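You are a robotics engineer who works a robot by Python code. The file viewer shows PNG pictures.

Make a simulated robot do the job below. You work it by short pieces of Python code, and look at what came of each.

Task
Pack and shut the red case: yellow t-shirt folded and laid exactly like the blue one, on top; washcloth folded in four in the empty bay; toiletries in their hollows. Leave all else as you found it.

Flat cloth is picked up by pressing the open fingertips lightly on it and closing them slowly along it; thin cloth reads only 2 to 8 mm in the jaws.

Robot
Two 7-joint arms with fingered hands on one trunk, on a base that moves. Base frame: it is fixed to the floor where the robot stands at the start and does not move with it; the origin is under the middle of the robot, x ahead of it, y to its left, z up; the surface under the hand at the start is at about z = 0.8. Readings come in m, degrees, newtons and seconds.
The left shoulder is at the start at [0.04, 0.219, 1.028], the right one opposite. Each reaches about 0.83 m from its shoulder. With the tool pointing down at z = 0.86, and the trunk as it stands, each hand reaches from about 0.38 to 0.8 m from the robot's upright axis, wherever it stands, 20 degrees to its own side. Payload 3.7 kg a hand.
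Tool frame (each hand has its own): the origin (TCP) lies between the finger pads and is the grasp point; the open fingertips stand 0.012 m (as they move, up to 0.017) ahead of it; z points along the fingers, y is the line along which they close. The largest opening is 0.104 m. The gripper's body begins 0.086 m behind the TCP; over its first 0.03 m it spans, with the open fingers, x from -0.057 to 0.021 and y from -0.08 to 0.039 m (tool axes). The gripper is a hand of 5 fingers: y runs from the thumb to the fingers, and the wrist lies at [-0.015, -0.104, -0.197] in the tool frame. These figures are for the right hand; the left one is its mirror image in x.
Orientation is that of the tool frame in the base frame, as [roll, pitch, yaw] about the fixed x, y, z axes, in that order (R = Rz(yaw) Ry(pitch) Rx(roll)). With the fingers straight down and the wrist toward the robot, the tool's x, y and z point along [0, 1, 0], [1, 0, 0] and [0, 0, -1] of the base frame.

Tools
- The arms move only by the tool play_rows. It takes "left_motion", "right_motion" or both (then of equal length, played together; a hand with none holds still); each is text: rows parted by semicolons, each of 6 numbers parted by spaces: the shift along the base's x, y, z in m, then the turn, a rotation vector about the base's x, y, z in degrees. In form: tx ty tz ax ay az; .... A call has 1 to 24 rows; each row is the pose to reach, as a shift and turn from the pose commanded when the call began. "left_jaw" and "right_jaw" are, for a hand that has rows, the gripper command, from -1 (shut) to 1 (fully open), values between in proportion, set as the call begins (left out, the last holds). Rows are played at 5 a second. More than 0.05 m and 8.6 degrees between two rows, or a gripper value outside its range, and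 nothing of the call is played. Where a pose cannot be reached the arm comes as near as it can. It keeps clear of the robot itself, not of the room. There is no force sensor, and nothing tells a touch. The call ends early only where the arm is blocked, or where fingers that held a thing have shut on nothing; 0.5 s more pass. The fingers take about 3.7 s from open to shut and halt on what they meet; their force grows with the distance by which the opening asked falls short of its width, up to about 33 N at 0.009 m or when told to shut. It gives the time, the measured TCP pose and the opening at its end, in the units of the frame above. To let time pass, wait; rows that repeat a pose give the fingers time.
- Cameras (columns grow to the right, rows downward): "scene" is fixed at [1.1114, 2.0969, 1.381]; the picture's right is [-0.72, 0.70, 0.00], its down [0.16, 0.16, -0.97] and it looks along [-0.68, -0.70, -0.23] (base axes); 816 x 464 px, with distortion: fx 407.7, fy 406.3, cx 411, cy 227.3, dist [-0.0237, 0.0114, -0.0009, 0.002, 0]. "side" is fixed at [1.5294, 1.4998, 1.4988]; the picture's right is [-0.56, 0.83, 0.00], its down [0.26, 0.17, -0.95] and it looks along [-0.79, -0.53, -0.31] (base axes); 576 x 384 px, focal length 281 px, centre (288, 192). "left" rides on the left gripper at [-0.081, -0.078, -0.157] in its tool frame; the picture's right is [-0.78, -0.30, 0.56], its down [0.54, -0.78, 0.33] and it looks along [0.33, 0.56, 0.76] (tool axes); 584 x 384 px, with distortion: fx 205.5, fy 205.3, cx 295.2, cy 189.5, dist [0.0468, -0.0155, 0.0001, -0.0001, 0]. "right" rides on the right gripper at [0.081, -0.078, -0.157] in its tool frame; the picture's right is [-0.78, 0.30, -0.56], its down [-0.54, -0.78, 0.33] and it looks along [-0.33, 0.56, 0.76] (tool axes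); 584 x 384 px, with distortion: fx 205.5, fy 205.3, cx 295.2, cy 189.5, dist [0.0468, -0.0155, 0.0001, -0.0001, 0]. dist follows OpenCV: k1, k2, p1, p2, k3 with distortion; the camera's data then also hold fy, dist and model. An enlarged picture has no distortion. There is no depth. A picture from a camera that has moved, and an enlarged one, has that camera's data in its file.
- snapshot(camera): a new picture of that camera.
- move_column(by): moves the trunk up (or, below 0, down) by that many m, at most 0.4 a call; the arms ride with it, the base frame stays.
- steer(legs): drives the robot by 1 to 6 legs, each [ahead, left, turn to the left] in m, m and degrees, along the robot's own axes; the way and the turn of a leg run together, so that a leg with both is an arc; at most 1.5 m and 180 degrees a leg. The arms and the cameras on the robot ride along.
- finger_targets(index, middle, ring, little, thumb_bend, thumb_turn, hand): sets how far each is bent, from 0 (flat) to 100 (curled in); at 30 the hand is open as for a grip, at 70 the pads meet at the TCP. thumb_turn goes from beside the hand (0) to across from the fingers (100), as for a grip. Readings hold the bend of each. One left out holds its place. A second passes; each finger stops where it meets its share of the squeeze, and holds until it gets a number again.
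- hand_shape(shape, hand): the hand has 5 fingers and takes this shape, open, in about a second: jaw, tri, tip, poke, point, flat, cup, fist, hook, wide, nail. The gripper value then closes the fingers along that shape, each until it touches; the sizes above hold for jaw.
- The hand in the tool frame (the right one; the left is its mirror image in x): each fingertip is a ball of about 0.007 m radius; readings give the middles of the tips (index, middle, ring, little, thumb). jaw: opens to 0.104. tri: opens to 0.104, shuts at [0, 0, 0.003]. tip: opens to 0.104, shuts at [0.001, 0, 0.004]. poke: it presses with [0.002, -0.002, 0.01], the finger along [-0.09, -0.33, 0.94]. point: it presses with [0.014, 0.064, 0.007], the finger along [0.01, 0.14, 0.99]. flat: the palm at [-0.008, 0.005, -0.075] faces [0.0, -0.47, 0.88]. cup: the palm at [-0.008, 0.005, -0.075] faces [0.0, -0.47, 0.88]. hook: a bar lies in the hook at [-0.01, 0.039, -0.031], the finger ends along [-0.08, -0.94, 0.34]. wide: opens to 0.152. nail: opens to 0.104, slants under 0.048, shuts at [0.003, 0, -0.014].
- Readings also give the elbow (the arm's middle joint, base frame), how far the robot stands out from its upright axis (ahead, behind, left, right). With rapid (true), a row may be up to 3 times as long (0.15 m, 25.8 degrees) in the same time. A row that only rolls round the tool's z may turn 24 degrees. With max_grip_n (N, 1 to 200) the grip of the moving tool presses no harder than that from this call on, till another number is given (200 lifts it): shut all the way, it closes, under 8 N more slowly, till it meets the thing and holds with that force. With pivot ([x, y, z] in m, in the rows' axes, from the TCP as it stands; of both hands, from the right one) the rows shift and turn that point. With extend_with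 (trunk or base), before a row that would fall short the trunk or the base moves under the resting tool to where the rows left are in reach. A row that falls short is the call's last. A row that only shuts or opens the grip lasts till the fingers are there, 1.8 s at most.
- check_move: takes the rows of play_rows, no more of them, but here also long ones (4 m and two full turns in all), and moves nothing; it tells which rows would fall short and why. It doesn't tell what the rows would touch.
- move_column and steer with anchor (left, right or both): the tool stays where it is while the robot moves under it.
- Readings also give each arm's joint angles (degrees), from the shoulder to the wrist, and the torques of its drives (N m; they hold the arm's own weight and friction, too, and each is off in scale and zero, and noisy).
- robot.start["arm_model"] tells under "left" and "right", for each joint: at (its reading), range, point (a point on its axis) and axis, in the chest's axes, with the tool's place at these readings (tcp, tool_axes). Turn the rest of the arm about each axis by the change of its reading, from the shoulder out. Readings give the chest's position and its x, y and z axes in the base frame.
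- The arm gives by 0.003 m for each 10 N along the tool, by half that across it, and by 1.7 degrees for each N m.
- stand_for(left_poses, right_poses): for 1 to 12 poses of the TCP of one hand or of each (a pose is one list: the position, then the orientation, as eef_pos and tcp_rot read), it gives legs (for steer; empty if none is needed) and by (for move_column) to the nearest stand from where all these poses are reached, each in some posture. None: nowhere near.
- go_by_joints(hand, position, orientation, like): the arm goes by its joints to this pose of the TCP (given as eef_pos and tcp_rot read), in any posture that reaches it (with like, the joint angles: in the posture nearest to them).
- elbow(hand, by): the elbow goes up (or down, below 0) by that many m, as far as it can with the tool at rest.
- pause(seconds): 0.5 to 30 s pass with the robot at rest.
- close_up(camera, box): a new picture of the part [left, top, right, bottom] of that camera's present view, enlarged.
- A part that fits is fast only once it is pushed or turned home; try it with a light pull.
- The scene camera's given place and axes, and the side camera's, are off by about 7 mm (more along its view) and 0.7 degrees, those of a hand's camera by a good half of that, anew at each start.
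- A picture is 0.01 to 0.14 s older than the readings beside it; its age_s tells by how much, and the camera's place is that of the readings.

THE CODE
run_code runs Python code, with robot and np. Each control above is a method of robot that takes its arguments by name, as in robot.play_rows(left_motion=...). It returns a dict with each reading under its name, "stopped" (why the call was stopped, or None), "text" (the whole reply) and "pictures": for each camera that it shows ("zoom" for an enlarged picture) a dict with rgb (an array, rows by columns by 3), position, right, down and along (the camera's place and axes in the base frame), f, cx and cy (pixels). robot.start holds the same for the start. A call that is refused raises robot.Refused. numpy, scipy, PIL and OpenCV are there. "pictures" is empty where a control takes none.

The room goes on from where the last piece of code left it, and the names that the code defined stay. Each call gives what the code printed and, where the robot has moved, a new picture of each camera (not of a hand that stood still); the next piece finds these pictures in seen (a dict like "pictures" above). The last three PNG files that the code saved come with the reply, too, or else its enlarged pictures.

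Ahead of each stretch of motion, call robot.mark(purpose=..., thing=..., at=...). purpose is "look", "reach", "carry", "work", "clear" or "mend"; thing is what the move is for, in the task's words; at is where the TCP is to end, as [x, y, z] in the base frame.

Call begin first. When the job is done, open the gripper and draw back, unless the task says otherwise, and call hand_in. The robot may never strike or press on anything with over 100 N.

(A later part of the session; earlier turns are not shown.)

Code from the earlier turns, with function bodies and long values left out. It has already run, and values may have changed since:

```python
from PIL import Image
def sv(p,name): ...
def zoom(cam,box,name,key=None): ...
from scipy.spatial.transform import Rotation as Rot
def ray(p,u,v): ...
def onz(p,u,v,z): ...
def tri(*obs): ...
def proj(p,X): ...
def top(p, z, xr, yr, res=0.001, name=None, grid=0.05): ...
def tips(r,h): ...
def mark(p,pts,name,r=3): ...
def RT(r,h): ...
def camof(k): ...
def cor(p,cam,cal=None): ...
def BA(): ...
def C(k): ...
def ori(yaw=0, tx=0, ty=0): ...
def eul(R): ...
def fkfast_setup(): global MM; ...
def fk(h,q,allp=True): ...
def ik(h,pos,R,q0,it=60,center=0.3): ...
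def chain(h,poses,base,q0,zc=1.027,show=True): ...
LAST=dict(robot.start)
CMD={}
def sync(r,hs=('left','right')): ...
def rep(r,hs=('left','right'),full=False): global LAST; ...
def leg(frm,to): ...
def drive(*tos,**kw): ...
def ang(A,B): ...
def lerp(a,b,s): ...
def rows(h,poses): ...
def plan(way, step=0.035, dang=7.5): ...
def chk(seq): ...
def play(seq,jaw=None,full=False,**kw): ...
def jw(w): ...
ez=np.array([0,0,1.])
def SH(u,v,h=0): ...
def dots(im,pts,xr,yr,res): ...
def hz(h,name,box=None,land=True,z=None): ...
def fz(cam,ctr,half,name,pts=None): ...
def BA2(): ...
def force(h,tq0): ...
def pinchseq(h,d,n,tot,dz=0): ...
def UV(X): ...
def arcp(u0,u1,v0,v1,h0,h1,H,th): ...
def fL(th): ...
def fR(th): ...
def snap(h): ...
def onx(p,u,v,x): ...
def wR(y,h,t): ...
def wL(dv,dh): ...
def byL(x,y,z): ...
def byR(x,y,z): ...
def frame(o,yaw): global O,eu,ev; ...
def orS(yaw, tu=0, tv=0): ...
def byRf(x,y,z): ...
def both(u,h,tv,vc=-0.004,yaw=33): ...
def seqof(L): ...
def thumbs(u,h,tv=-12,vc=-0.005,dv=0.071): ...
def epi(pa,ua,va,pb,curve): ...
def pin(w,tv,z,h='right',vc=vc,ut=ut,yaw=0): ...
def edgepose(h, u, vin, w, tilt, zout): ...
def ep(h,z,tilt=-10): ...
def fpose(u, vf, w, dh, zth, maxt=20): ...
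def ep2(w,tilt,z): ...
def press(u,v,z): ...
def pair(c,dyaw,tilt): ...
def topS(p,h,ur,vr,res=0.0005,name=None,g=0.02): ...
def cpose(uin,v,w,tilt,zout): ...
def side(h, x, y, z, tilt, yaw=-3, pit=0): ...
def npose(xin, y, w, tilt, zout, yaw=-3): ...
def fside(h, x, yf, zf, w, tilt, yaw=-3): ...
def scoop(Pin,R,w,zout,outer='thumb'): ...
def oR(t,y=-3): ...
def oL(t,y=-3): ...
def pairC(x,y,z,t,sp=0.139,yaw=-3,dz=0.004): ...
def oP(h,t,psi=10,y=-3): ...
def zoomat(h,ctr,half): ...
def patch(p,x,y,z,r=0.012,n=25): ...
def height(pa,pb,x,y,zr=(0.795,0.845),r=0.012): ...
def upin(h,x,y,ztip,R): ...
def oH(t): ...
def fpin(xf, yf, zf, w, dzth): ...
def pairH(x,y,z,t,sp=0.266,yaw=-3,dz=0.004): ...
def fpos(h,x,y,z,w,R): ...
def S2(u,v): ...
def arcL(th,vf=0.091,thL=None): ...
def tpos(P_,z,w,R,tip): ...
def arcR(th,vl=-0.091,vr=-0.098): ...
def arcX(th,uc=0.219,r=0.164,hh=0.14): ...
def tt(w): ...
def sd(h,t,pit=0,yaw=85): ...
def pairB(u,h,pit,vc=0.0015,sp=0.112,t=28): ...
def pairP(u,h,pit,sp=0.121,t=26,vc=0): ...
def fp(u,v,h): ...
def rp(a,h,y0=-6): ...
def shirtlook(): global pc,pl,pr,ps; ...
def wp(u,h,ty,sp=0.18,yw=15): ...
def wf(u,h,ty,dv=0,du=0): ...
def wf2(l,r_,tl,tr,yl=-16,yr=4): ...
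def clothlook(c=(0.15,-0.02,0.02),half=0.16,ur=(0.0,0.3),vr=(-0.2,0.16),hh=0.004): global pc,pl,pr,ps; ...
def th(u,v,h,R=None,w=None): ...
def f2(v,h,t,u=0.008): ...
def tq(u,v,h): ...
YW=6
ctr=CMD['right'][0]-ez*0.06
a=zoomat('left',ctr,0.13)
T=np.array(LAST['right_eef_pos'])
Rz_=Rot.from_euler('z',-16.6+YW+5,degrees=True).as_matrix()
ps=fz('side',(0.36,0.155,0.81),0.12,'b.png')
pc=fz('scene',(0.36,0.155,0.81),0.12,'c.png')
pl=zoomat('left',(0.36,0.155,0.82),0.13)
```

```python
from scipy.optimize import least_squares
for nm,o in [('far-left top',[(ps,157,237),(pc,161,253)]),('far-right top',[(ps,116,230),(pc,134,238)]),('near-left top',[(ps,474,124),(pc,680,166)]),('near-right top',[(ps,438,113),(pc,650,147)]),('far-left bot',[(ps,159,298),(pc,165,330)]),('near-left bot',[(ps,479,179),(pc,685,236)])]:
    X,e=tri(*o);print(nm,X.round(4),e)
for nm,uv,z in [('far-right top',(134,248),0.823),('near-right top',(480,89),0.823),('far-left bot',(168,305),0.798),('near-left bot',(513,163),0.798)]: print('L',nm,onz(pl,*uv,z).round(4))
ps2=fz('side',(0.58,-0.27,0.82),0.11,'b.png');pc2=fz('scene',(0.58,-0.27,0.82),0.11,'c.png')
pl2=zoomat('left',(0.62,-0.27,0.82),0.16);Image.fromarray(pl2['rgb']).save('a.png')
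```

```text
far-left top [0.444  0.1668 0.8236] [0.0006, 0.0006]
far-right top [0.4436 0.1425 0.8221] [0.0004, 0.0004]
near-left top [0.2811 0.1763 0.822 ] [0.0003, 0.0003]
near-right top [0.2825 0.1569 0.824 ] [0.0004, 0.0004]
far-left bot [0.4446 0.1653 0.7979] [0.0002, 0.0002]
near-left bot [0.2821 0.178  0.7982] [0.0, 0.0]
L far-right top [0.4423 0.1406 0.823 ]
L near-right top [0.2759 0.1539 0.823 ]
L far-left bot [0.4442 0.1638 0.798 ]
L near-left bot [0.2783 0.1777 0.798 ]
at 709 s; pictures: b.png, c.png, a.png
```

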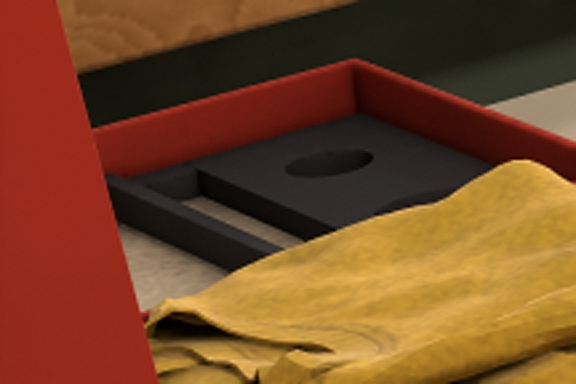

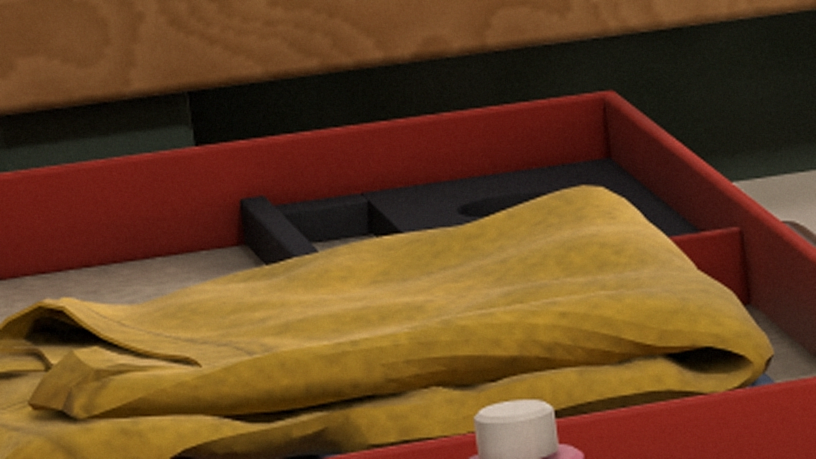

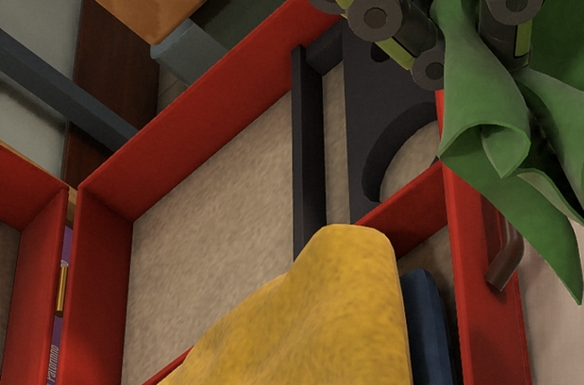

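```python
for nm,o in [('slot near-right top',[(ps2,198,170),(pc2,368,199)]),('tray FR corner',[(ps2,358,114),(pc2,609,160)]),('wall FR top',[(ps2,356,59),(pc2,611,92)]),('bar far-right top',[(ps2,105,175),(pc2,242,200)])]:
    X,e=tri(*o);print(nm,X.round(4),e)
robot.mark(purpose='reach',thing='toothbrush case',at=[0.362,0.16,0.825])
Ro=ori(-94.4);Po=np.array([0.361,0.159,0.8245])
way={'right':[(np.array([0.45,-0.06,0.985]),ori(0,0,-20)),(np.array([0.53,-0.085,1.01]),ori(14,0,-20))],'left':[(np.array([0.38,0.24,0.95]),ori(-90)),(Po+ez*0.04,Ro)]}
seq=plan(way,step=0.018);chk(seq)
r=play(seq)
print(tips(LAST,'left').round(4))
pl=snap('left');top(pl,0.823,(0.25,0.47),(0.1,0.22),0.0003,'a.png',0.02)
pl=hz('left','b.png',box=[220,120,420,310],z=0.818)
ps=fz('side',(0.36,0.155,0.83),0.12,'c.png')
```

```text
slot near-right top [ 0.5758 -0.3534  0.8164] [0.0005, 0.0005]
tray FR corner [ 0.4945 -0.3659  0.8148] [0.0001, 0.0001]
wall FR top [ 0.4911 -0.3663  0.8398] [0.0001, 0.0001]
bar far-right top [ 0.6125 -0.3598  0.8227] [0.0009, 0.0009]
every row is in reach
left fingertips at the last pose, as now bent (base frame): [[0.353, 0.127, 0.861], [0.37, 0.126, 0.861], [0.386, 0.123, 0.865], [0.401, 0.12, 0.878], [0.364, 0.191, 0.862]]
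right fingertips at the last pose, as now bent (base frame): [[0.539, -0.076, 1.008], [0.543, -0.094, 1.01], [0.539, -0.111, 1.013], [0.54, -0.126, 1.026], [0.528, -0.085, 1.008]]
t 711.5 stopped None base [-0.0914, 0.0236, -5.0] chest [-0.0891, 0.0248, 1.1571]
  right [ 0.5308 -0.0841  1.0101] d [0.8 0.9 0.1] da 0.2 w 0.0014 q [74, 27, -66, 94, 34, -67, 44] tq [15.16, 0.59, 7.57, 2.6, -0.44, 0.47, -0.01]
  left [0.361  0.1586 0.8648] d [ 0.  -0.4  0.3] da 0.3 w 0.0494 q [51, 49, -53, 99, 95, -74, -51] tq [11.79, 2.86, 7.64, 3.24, 0.68, 0.59, -0.07]
[[0.3521 0.1269 0.8609]
 [0.3694 0.1258 0.8602]
 [0.3871 0.1229 0.8644]
 [0.4007 0.1209 0.8776]
 [0.3633 0.1926 0.8612]]
at 713 s; pictures: scene, right, left, side, a.png, b.png, c.png
```

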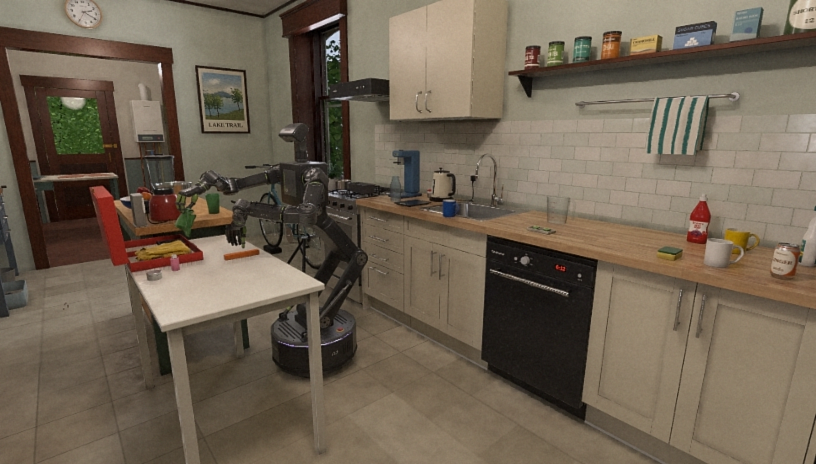

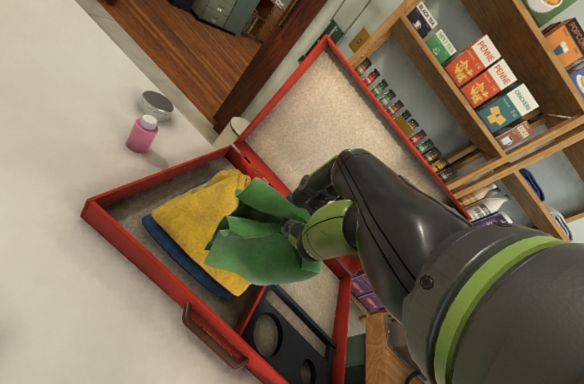

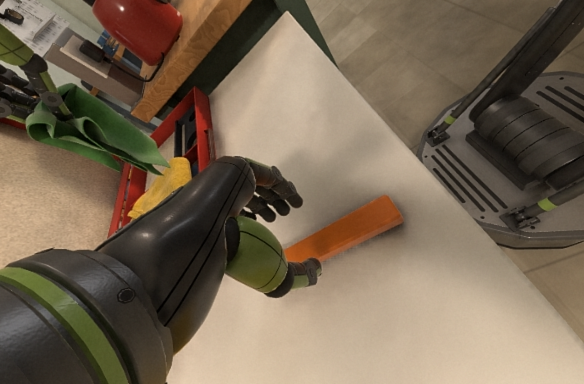

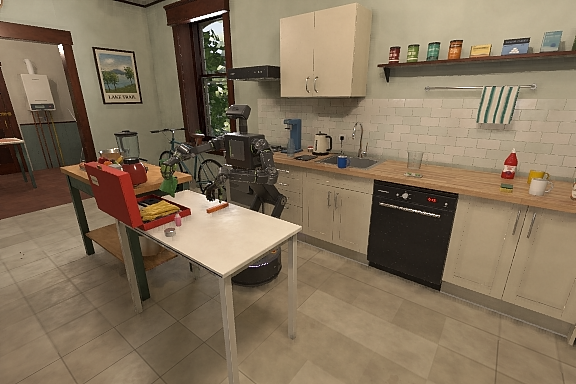

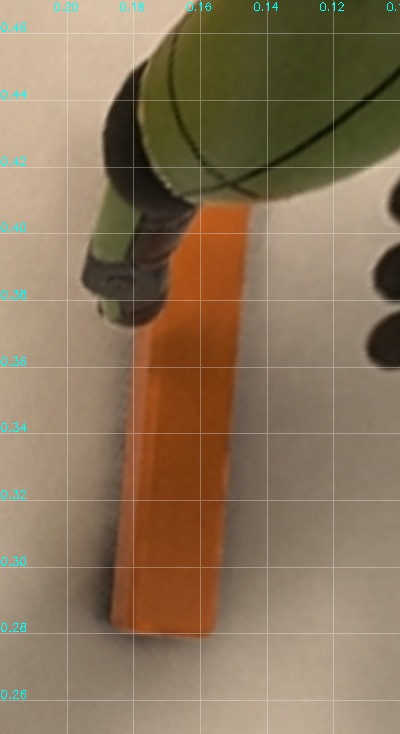

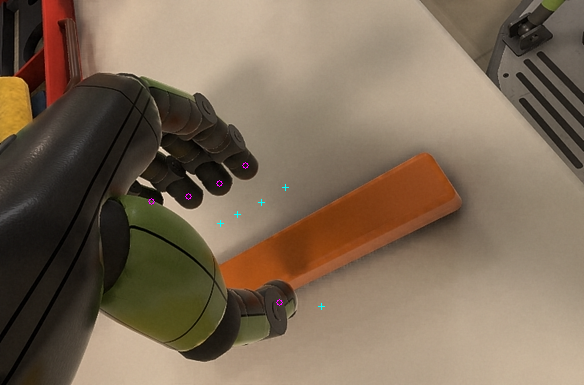

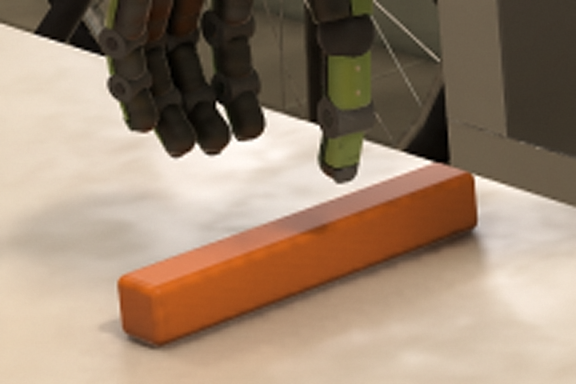

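```python
t=tips(LAST,'left')
ps=fz('side',(0.365,0.16,0.85),0.06,'b.png',pts=list(t));pc=fz('scene',(0.365,0.16,0.85),0.06,'c.png',pts=list(t))
```

```text
at 713 s; pictures: b.png, c.png
```

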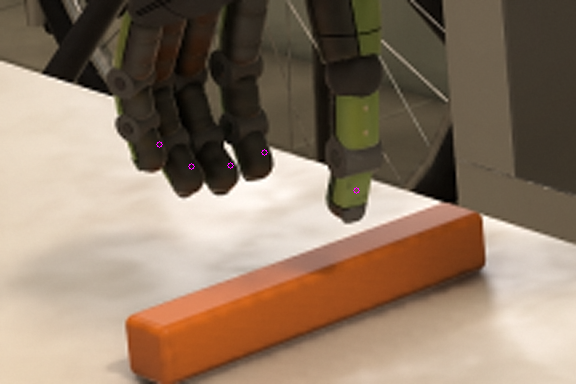

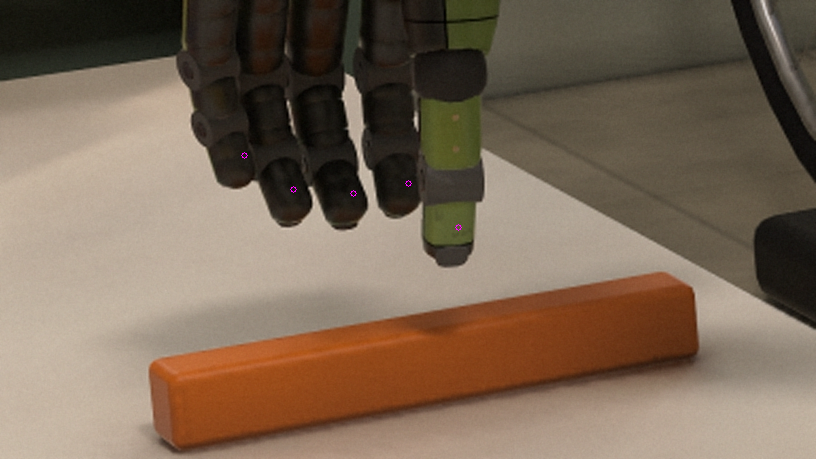

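```python
X1,e=tri((ps,347,203),(pc,449,242));X2,e2=tri((ps,221,177),(pc,346,206));print(X1-t[4],X2-t[1],e,e2)
off=(X1-t[4]+X2-t[1])/2;print(off)
Po=np.array([0.3635,0.1598,0.8168+0.0035])-off;print(Po)
r=play(plan({'left':[(Po,Ro)]},step=0.011),jaw={'left':jw(0.036)})
r=play({'left':[(Po,Ro)]*5},jaw={'left':-1},max_grip_n=12,full=True)
ps=fz('side',(0.365,0.16,0.82),0.10,'b.png');pc=fz('scene',(0.365,0.16,0.82),0.10,'c.png')
pl=hz('left','a.png',box=[220,120,420,310],land=False)
```

```text
[ 0.0015 -0.0043 -0.0057] [ 0.0008 -0.0053 -0.0056] [0.0002, 0.0002] [0.0005, 0.0005]
[ 0.0011 -0.0048 -0.0057]
[0.3624 0.1646 0.826 ]
t 714.1 stopped None base [-0.0914, 0.0236, -5.0] chest [-0.0892, 0.025, 1.157]
  left [0.3627 0.164  0.8256] d [ 0.3 -0.6 -0.4] da 0.3 w 0.0335 q [47, 49, -54, 96, 94, -71, -56] tq [12.08, 3.16, 7.37, 3.69, 0.57, 0.52, 0.0]
t 715.8 stopped None base [-0.0914, 0.0236, -5.0] chest [-0.0892, 0.025, 1.157]
  left [0.3626 0.1641 0.826 ] d [ 0.2 -0.5  0. ] da 0.3 w 0.0205 q [47, 49, -54, 96, 94, -71, -56] tq [12.31, 2.59, 7.39, 3.4, 0.65, 0.49, -0.03]
    bend [61.0, 62.0, 63.0, 67.0, 61.0, 100.0] tips [[-0.0062, 0.0186, 0.0045], [0.0108, 0.017, 0.004], [0.0271, 0.0164, 0.0017], [0.042, 0.0136, -0.0123], [-0.0004, -0.0173, 0.0026]] elbow [0.156, 0.452, 1.0151]
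at 716 s; pictures: scene, left, side, b.png, c.png, a.png
```

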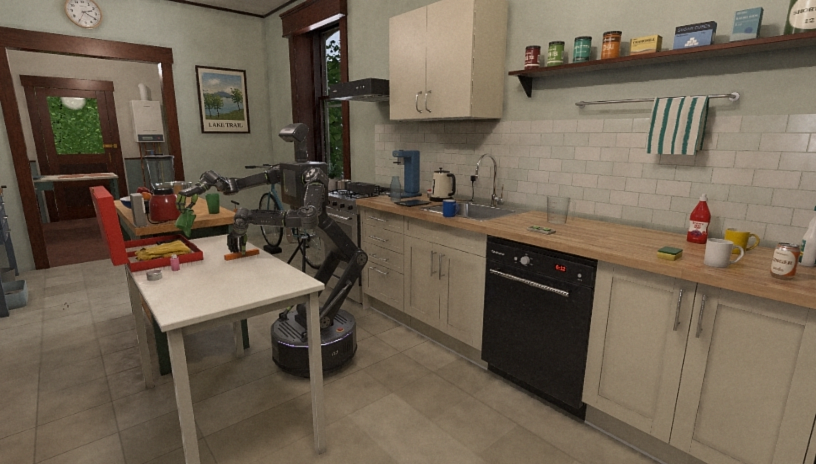

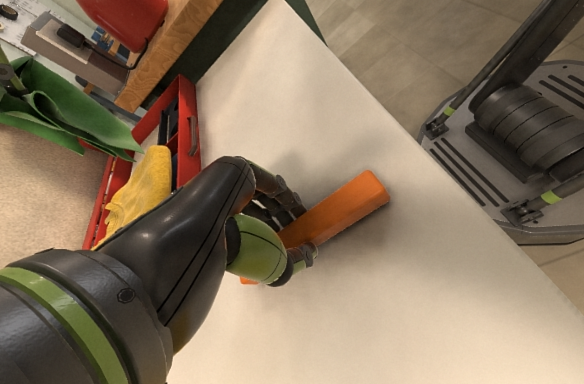

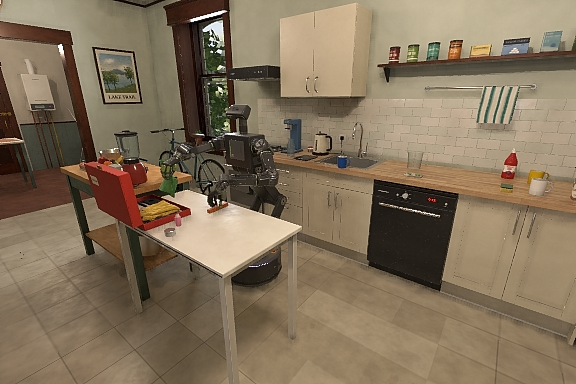

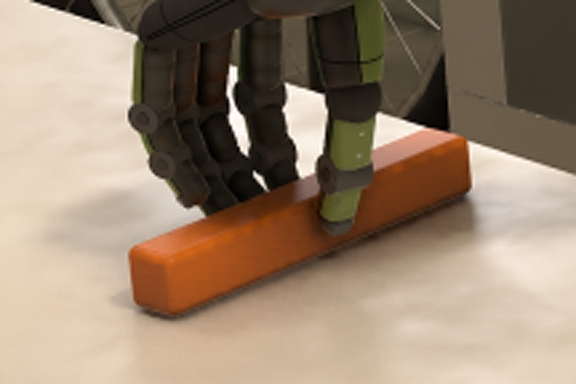

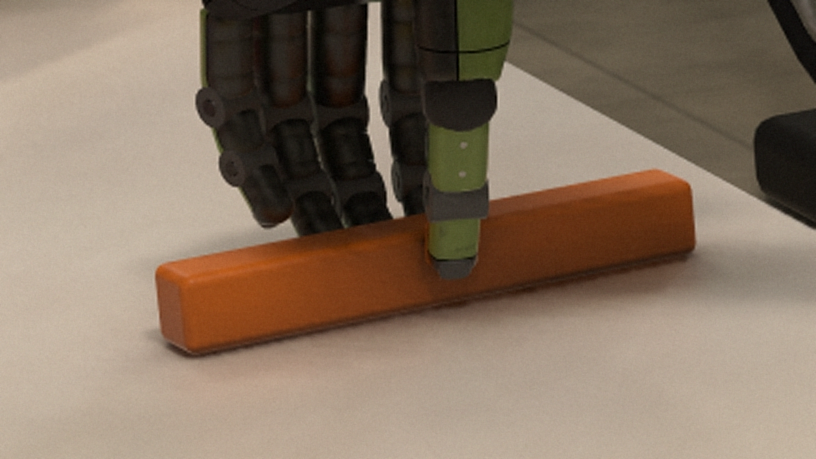

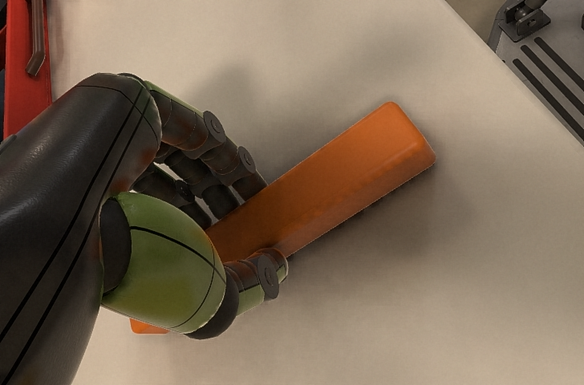

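```python
robot.mark(purpose='carry',thing='toothbrush case',at=[0.40,0.2,0.97])
seq=plan({'left':[(Po+ez*0.02,Ro),(Po+np.array([0.005,0.01,0.07]),ori(-82)),(np.array([0.40,0.205,0.97]),ori(-15))]},step=[0.008,0.02,0.03]);chk(seq)
r=play(seq,full=True)
if not r['stopped'] and r['left_width']>0.017:
    robot.mark(purpose='carry',thing='washcloth',at=[0.69,-0.275,0.82])
    r=drive((0.10,0.02,-23))
    print(r['right_elbow'],r['left_elbow'])
pl=snap('left');pr=snap('right')
a=top(pl,0.805,(0.47,0.83),(-0.42,-0.12),0.0006,None,0.05);b=top(pr,0.805,(0.47,0.83),(-0.42,-0.12),0.0006,None,0.05)
Image.fromarray(np.hstack([a,b])).save('a.png')
ps=fz('side',(0.64,-0.2,0.92),0.25,'b.png');pc=fz('scene',(0.64,-0.2,0.92),0.25,'c.png')
```

```text
every row is in reach
left fingertips at the last pose, as now bent (base frame): [[0.416, 0.194, 0.966], [0.419, 0.211, 0.966], [0.422, 0.226, 0.969], [0.424, 0.241, 0.982], [0.382, 0.208, 0.967]]
t 719.3 stopped None base [-0.0914, 0.0236, -5.0] chest [-0.0892, 0.0251, 1.157]
  left [0.3999 0.204  0.9704] d [-0.1 -1.   0.4] da 0.2 w 0.0205 q [58, 56, -48, 122, 55, -84, 44] tq [11.38, 1.81, 7.32, 2.01, -0.62, 0.54, 0.0]
    bend [62.0, 62.0, 63.0, 67.0, 61.0, 100.0] tips [[-0.0063, 0.0168, 0.0044], [0.0108, 0.017, 0.004], [0.0271, 0.0164, 0.0017], [0.042, 0.0136, -0.0123], [0.0, -0.0187, 0.0033]] elbow [0.154, 0.4803, 1.069]
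legs [[0.1874, 0.043, -18.0]]
t 721.5 stopped None base [0.0956, 0.0218, -22.9] chest [0.0984, 0.0218, 1.1569]
  left [0.6189 0.0421 0.9701] d [0. 0. 0.] da 0.0 w 0.0197 q [58, 56, -49, 122, 56, -84, 44] tq [11.27, 2.7, 7.73, 2.05, -0.49, 0.58, 0.02]
  right [ 0.6548 -0.2729  1.0097] d [0. 0. 0.] da 0.0 w 0.0014 q [74, 27, -66, 94, 35, -67, 43] tq [16.32, 0.5, 8.06, 2.02, -0.48, 0.46, 0.01]
[0.2561, -0.4229, 1.0841] [0.469, 0.38, 1.0688]
at 722 s; pictures: scene, right, left, side, a.png, b.png, c.png
```

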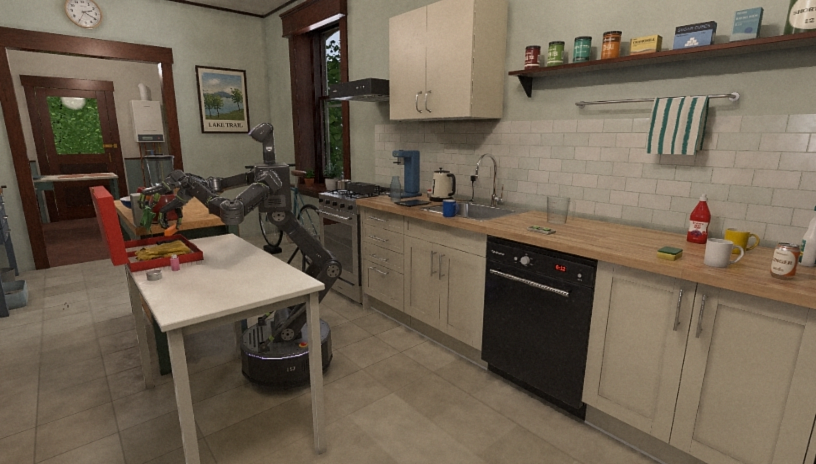

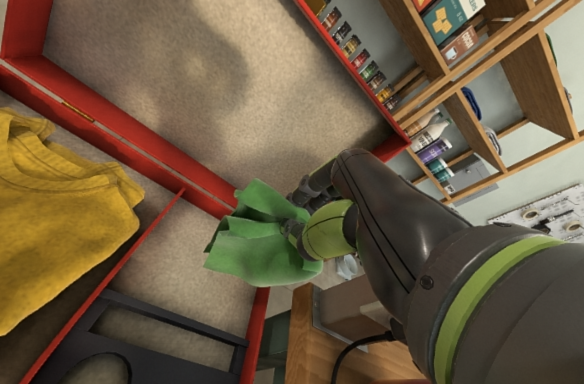

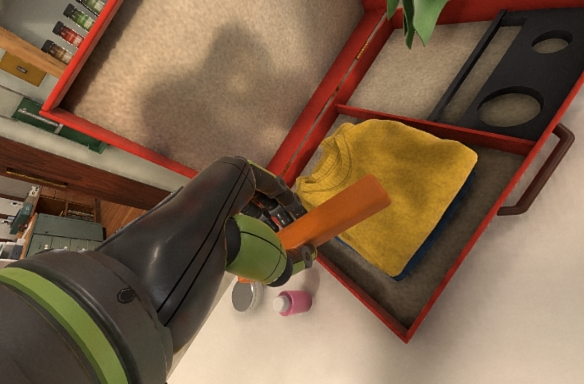

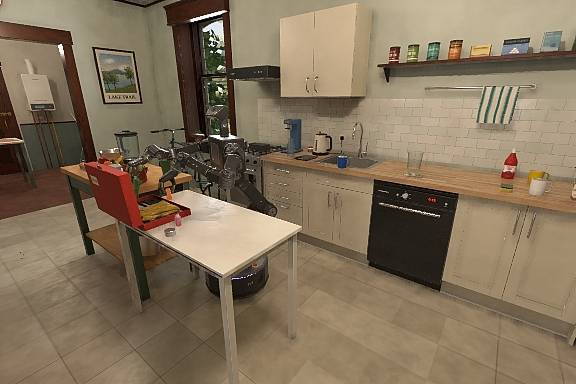

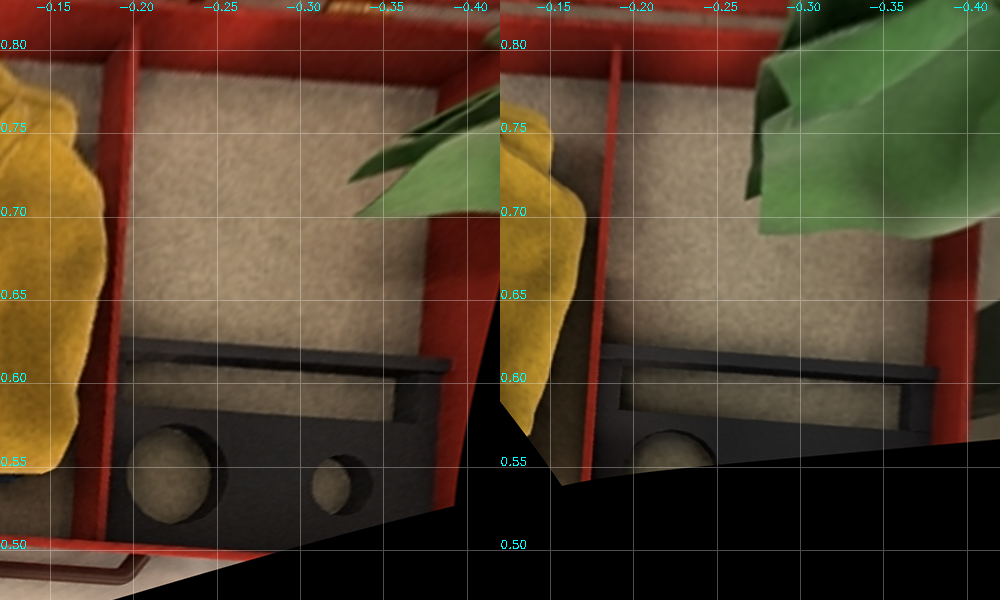

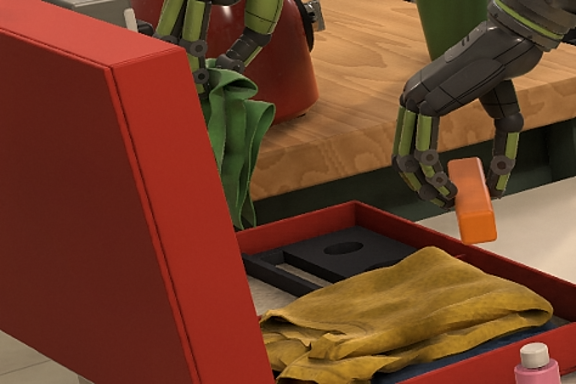

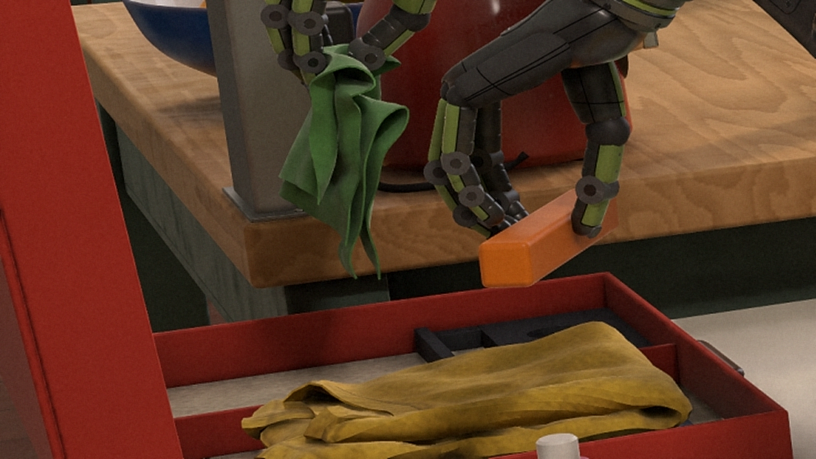

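```python
Rb=ori(1,0,-20)
way={'right':[(np.array([0.745,-0.253,0.985]),Rb),(np.array([0.770,-0.250,0.950]),Rb),(np.array([0.760,-0.253,0.928]),Rb),(np.array([0.738,-0.262,0.904]),Rb),(np.array([0.716,-0.270,0.882]),Rb)]}
seq=plan(way,step=[0.02,0.012,0.008,0.008,0.008]);chk(seq)
r=play(seq);print(r['right_elbow'])
def baylook(z=0.81):
    global pl,pr,ps,pc
    pl=zoomat('left',(0.70,-0.28,0.82),0.14);pr=zoomat('right',(0.70,-0.28,0.82),0.13)
    Image.fromarray(pl['rgb']).save('a.png');Image.fromarray(pr['rgb']).save('b.png')
    pc=fz('scene',(0.70,-0.28,0.83),0.12,'c.png')
baylook()
```

```text
every row is in reach
right fingertips at the last pose, as now bent (base frame): [[0.725, -0.263, 0.881], [0.726, -0.282, 0.882], [0.718, -0.297, 0.883], [0.716, -0.313, 0.895], [0.713, -0.269, 0.881]]
t 727.0 stopped None base [0.0955, 0.0219, -22.9] chest [0.0981, 0.0219, 1.1564]
  right [ 0.7159 -0.2702  0.8817] d [-0.1 -0.2 -0.3] da 0.2 w 0.0014 q [64, 19, -68, 70, 34, -41, 34] tq [17.41, -0.75, 7.01, 3.63, -0.13, 0.72, -0.04]
[0.27, -0.381, 1.028]
at 727 s; pictures: scene, right, side, a.png, b.png, c.png
```

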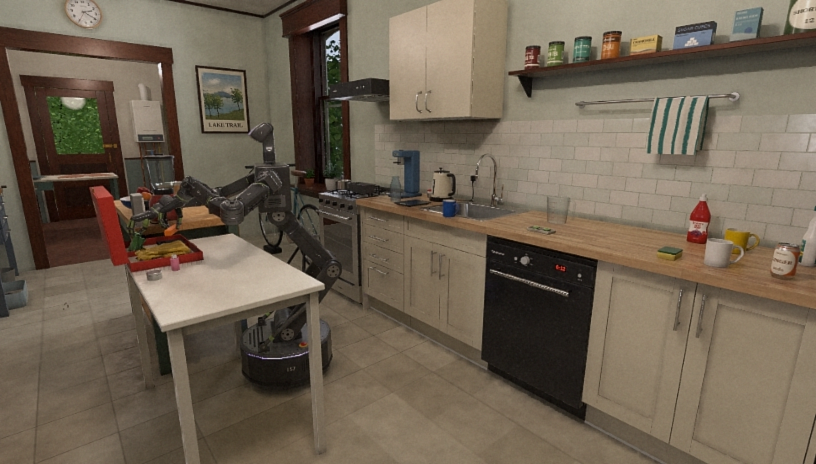

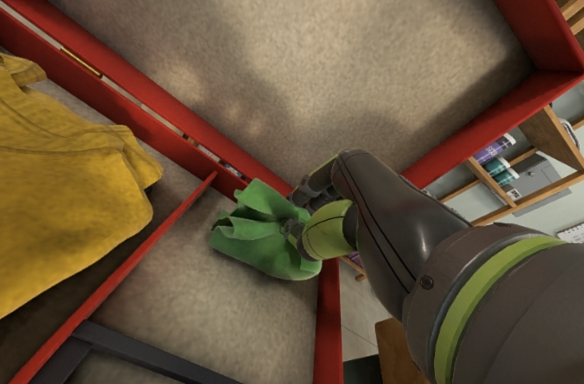

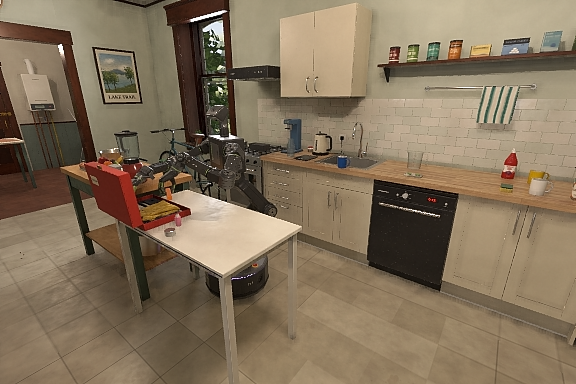

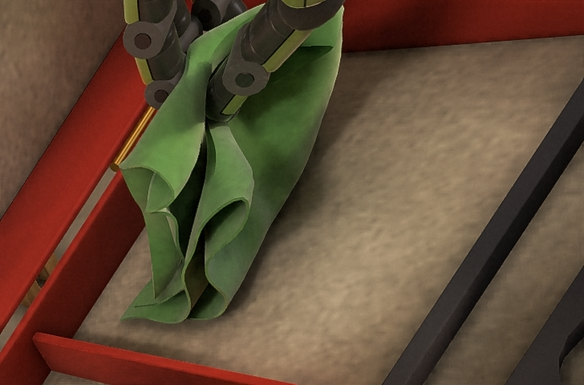

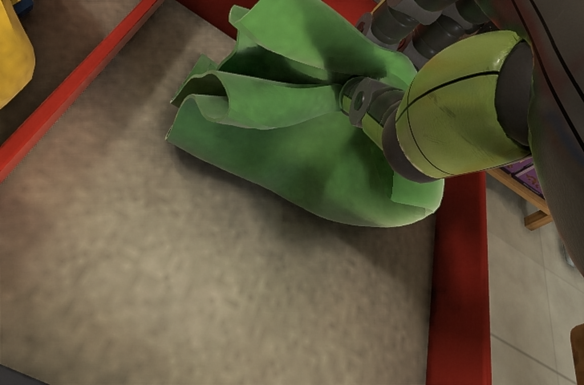

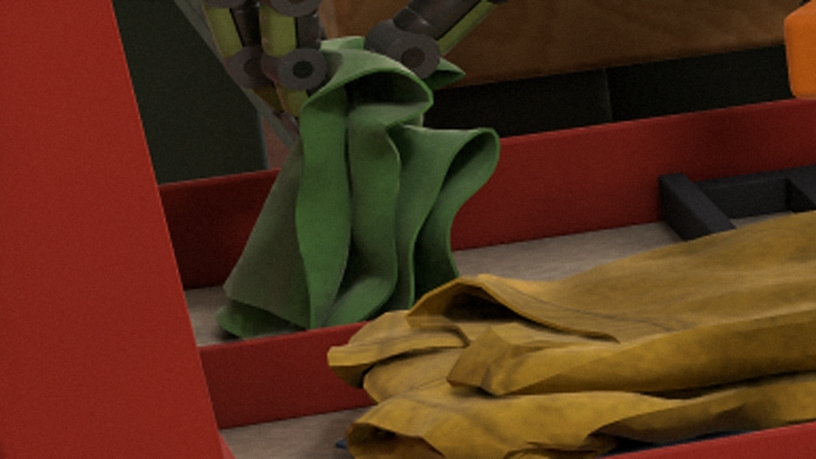

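```python
print(onz(pl,120,320,0.806).round(3))
way={'right':[(np.array([0.698,-0.273,0.864]),Rb),(np.array([0.684,-0.275,0.846]),ori(1,0,-18)),(np.array([0.678,-0.275,0.830]),ori(1,0,-15))]}
r=play(plan(way,step=0.007));print(r['right_elbow'])
baylook()
```

```text
[ 0.764 -0.215  0.806]
t 729.6 stopped None base [0.0955, 0.0219, -22.9] chest [0.098, 0.022, 1.1564]
  right [ 0.6782 -0.2751  0.8304] d [ 0.2 -0.1  0.4] da 0.4 w 0.0014 q [59, 22, -68, 74, 34, -43, 34] tq [15.21, 0.29, 7.07, 3.76, -0.05, 0.62, -0.06]
[0.248, -0.391, 1.0081]
at 730 s; pictures: scene, right, side, a.png, b.png, c.png
```

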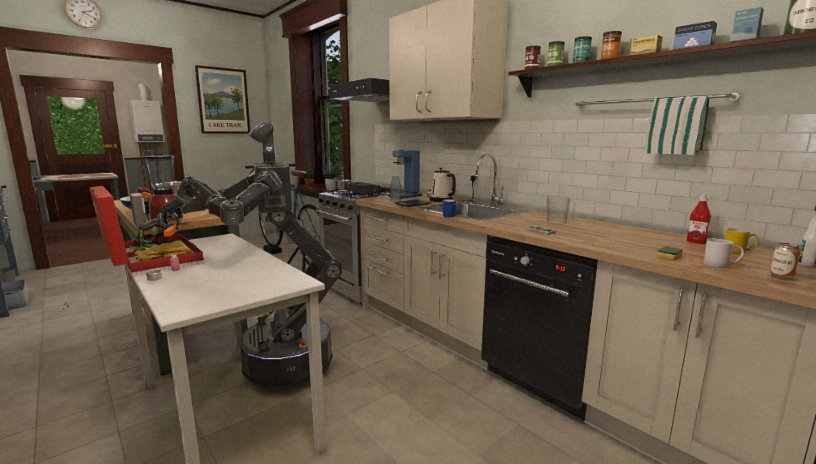

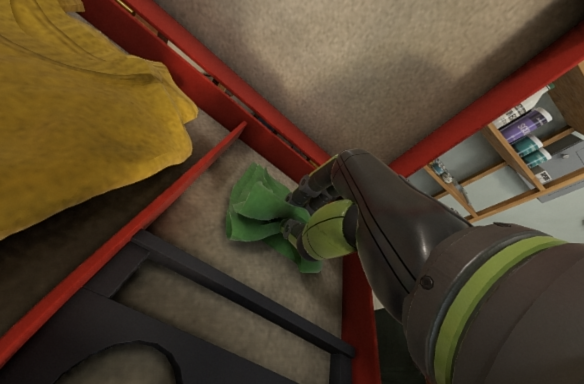

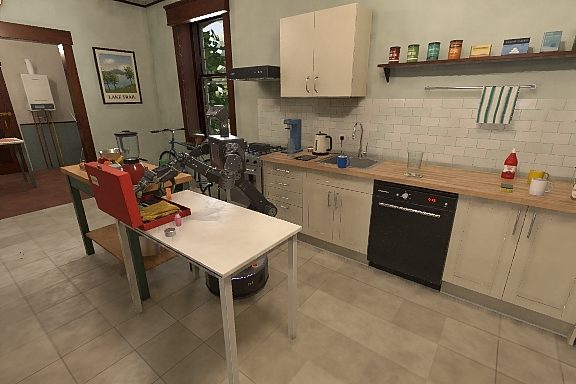

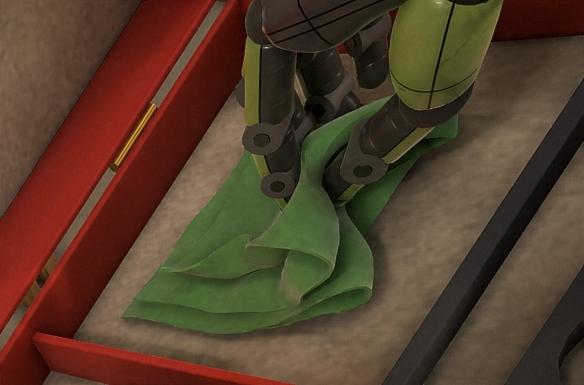

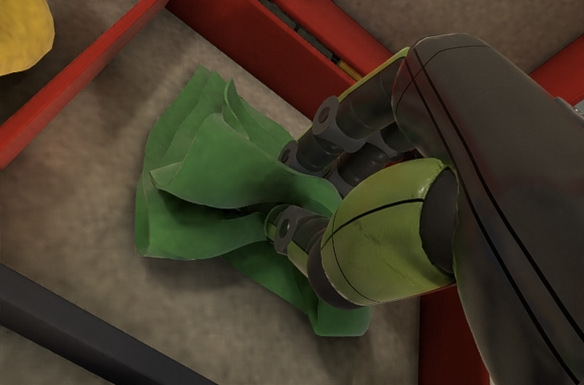

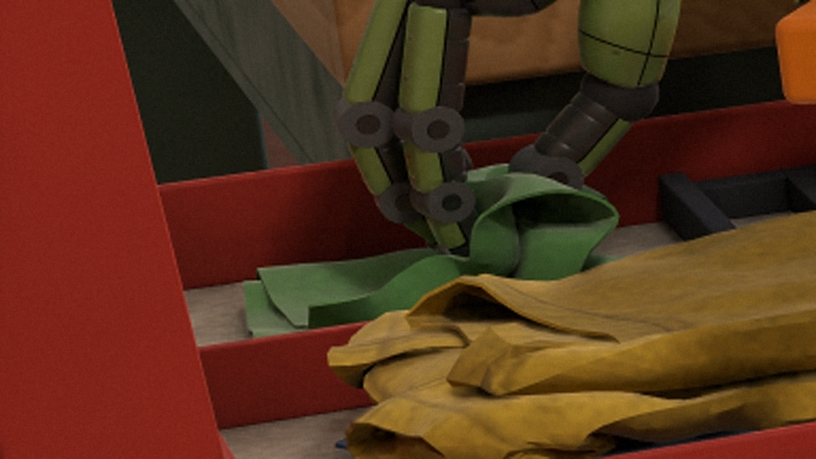

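```python
robot.mark(purpose='clear',thing='washcloth',at=[0.66,-0.275,0.93])
Pf=np.array([0.686,-0.275])
r=play(plan({'right':[tpos(Pf,0.8185,0,ori(1,0,-8),'fingers')]},step=0.005))
seq={'right':[tpos(Pf,0.8185,min(0.036,0.0056*(k+0.3)),ori(1,0,-8+1.8*(k+1)),'fingers') for k in range(9)]}
r=play(seq,jaw={'right':jw(0.036)},full=True)
if r['stopped']: sync(LAST)
print(tips(LAST,'right').round(3))
baylook()
```

```text
t 730.5 stopped None base [0.0955, 0.0219, -22.9] chest [0.098, 0.0221, 1.1572]
  right [ 0.6781 -0.275   0.8217] d [-0.2  0.1  0.7] da 0.4 w 0.0014 q [63, 19, -72, 67, 43, -46, 29] tq [15.72, -0.94, 5.8, 2.74, 0.16, 0.48, -0.13]
t 733.4 stopped None base [0.0955, 0.0219, -22.9] chest [0.0983, 0.0221, 1.1572]
  right [ 0.6612 -0.2768  0.8253] d [-0.3 -1.4 -0.3] da 0.3 w 0.0356 q [69, 13, -71, 56, 57, -61, 18] tq [18.35, -1.15, 6.34, 2.69, 0.28, 0.49, -0.16]
    bend [56.0, 56.0, 56.0, 56.0, 56.0, 100.0] tips [[0.0057, 0.0253, 0.0037], [-0.0104, 0.0254, 0.0035], [-0.0264, 0.0261, -0.0003], [-0.0434, 0.027, -0.012], [-0.0002, -0.026, 0.0029]] elbow [0.2971, -0.36, 1.051]
[[ 0.686 -0.271  0.818]
 [ 0.686 -0.287  0.818]
 [ 0.688 -0.303  0.822]
 [ 0.69  -0.32   0.833]
 [ 0.635 -0.277  0.826]]
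at 733 s; pictures: scene, right, side, a.png, b.png, c.png
```

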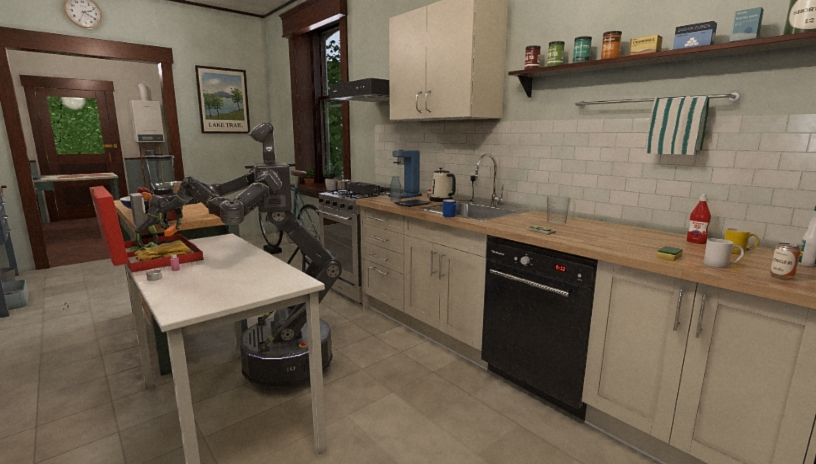

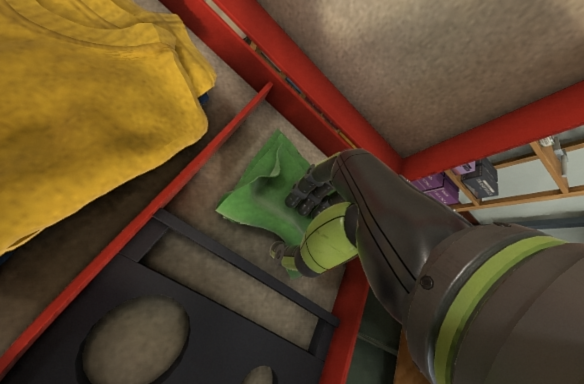

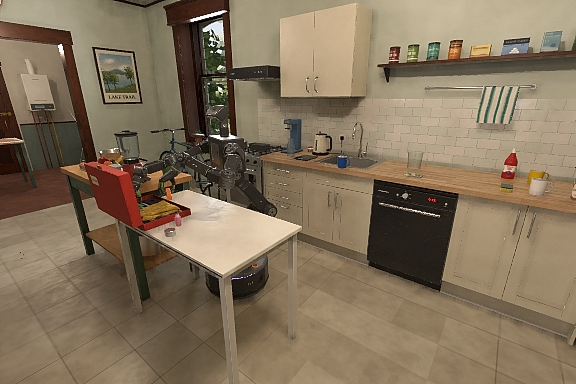

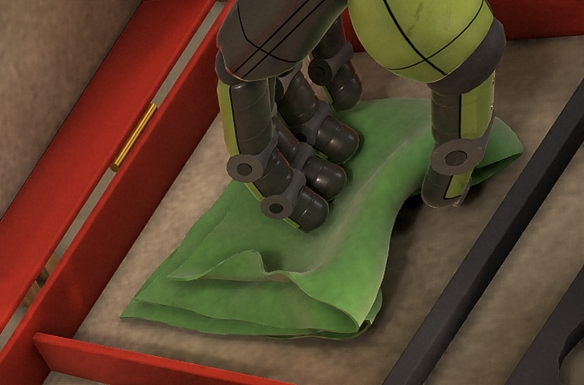

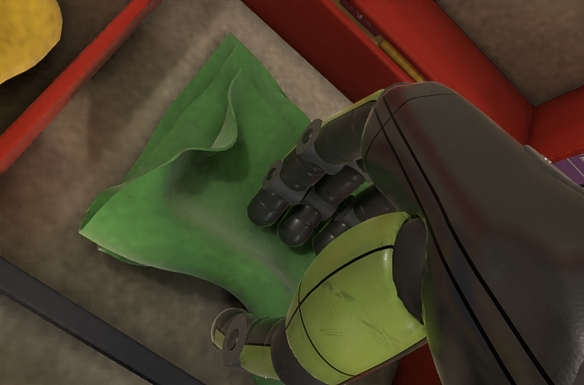

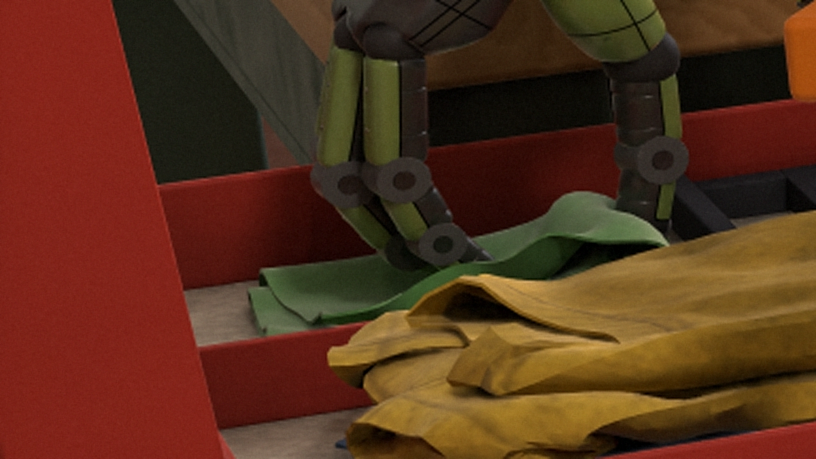

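```python
r=play(plan({'right':[(CMD['right'][0]+np.array([0,0,0.02]),CMD['right'][1]),(CMD['right'][0]+np.array([-0.01,0,0.06]),CMD['right'][1])]},step=[0.008,0.015]))
baylook()
a=top(pl,0.812,(0.60,0.80),(-0.39,-0.17),0.0004,None,0.02);b=top(pr,0.812,(0.60,0.80),(-0.39,-0.17),0.0004,None,0.02)
Image.fromarray(np.hstack([a,b])).save('b.png')
```

```text
t 735.0 stopped None base [0.0955, 0.0219, -22.9] chest [0.0981, 0.0221, 1.1572]
  right [ 0.6507 -0.2764  0.8855] d [-0.8 -1.  -0.1] da 0.3 w 0.0356 q [73, 17, -69, 64, 58, -69, 21] tq [17.37, -0.94, 7.19, 2.18, 0.19, 0.48, -0.09]
at 735 s; pictures: scene, right, side, a.png, c.png, b.png
```

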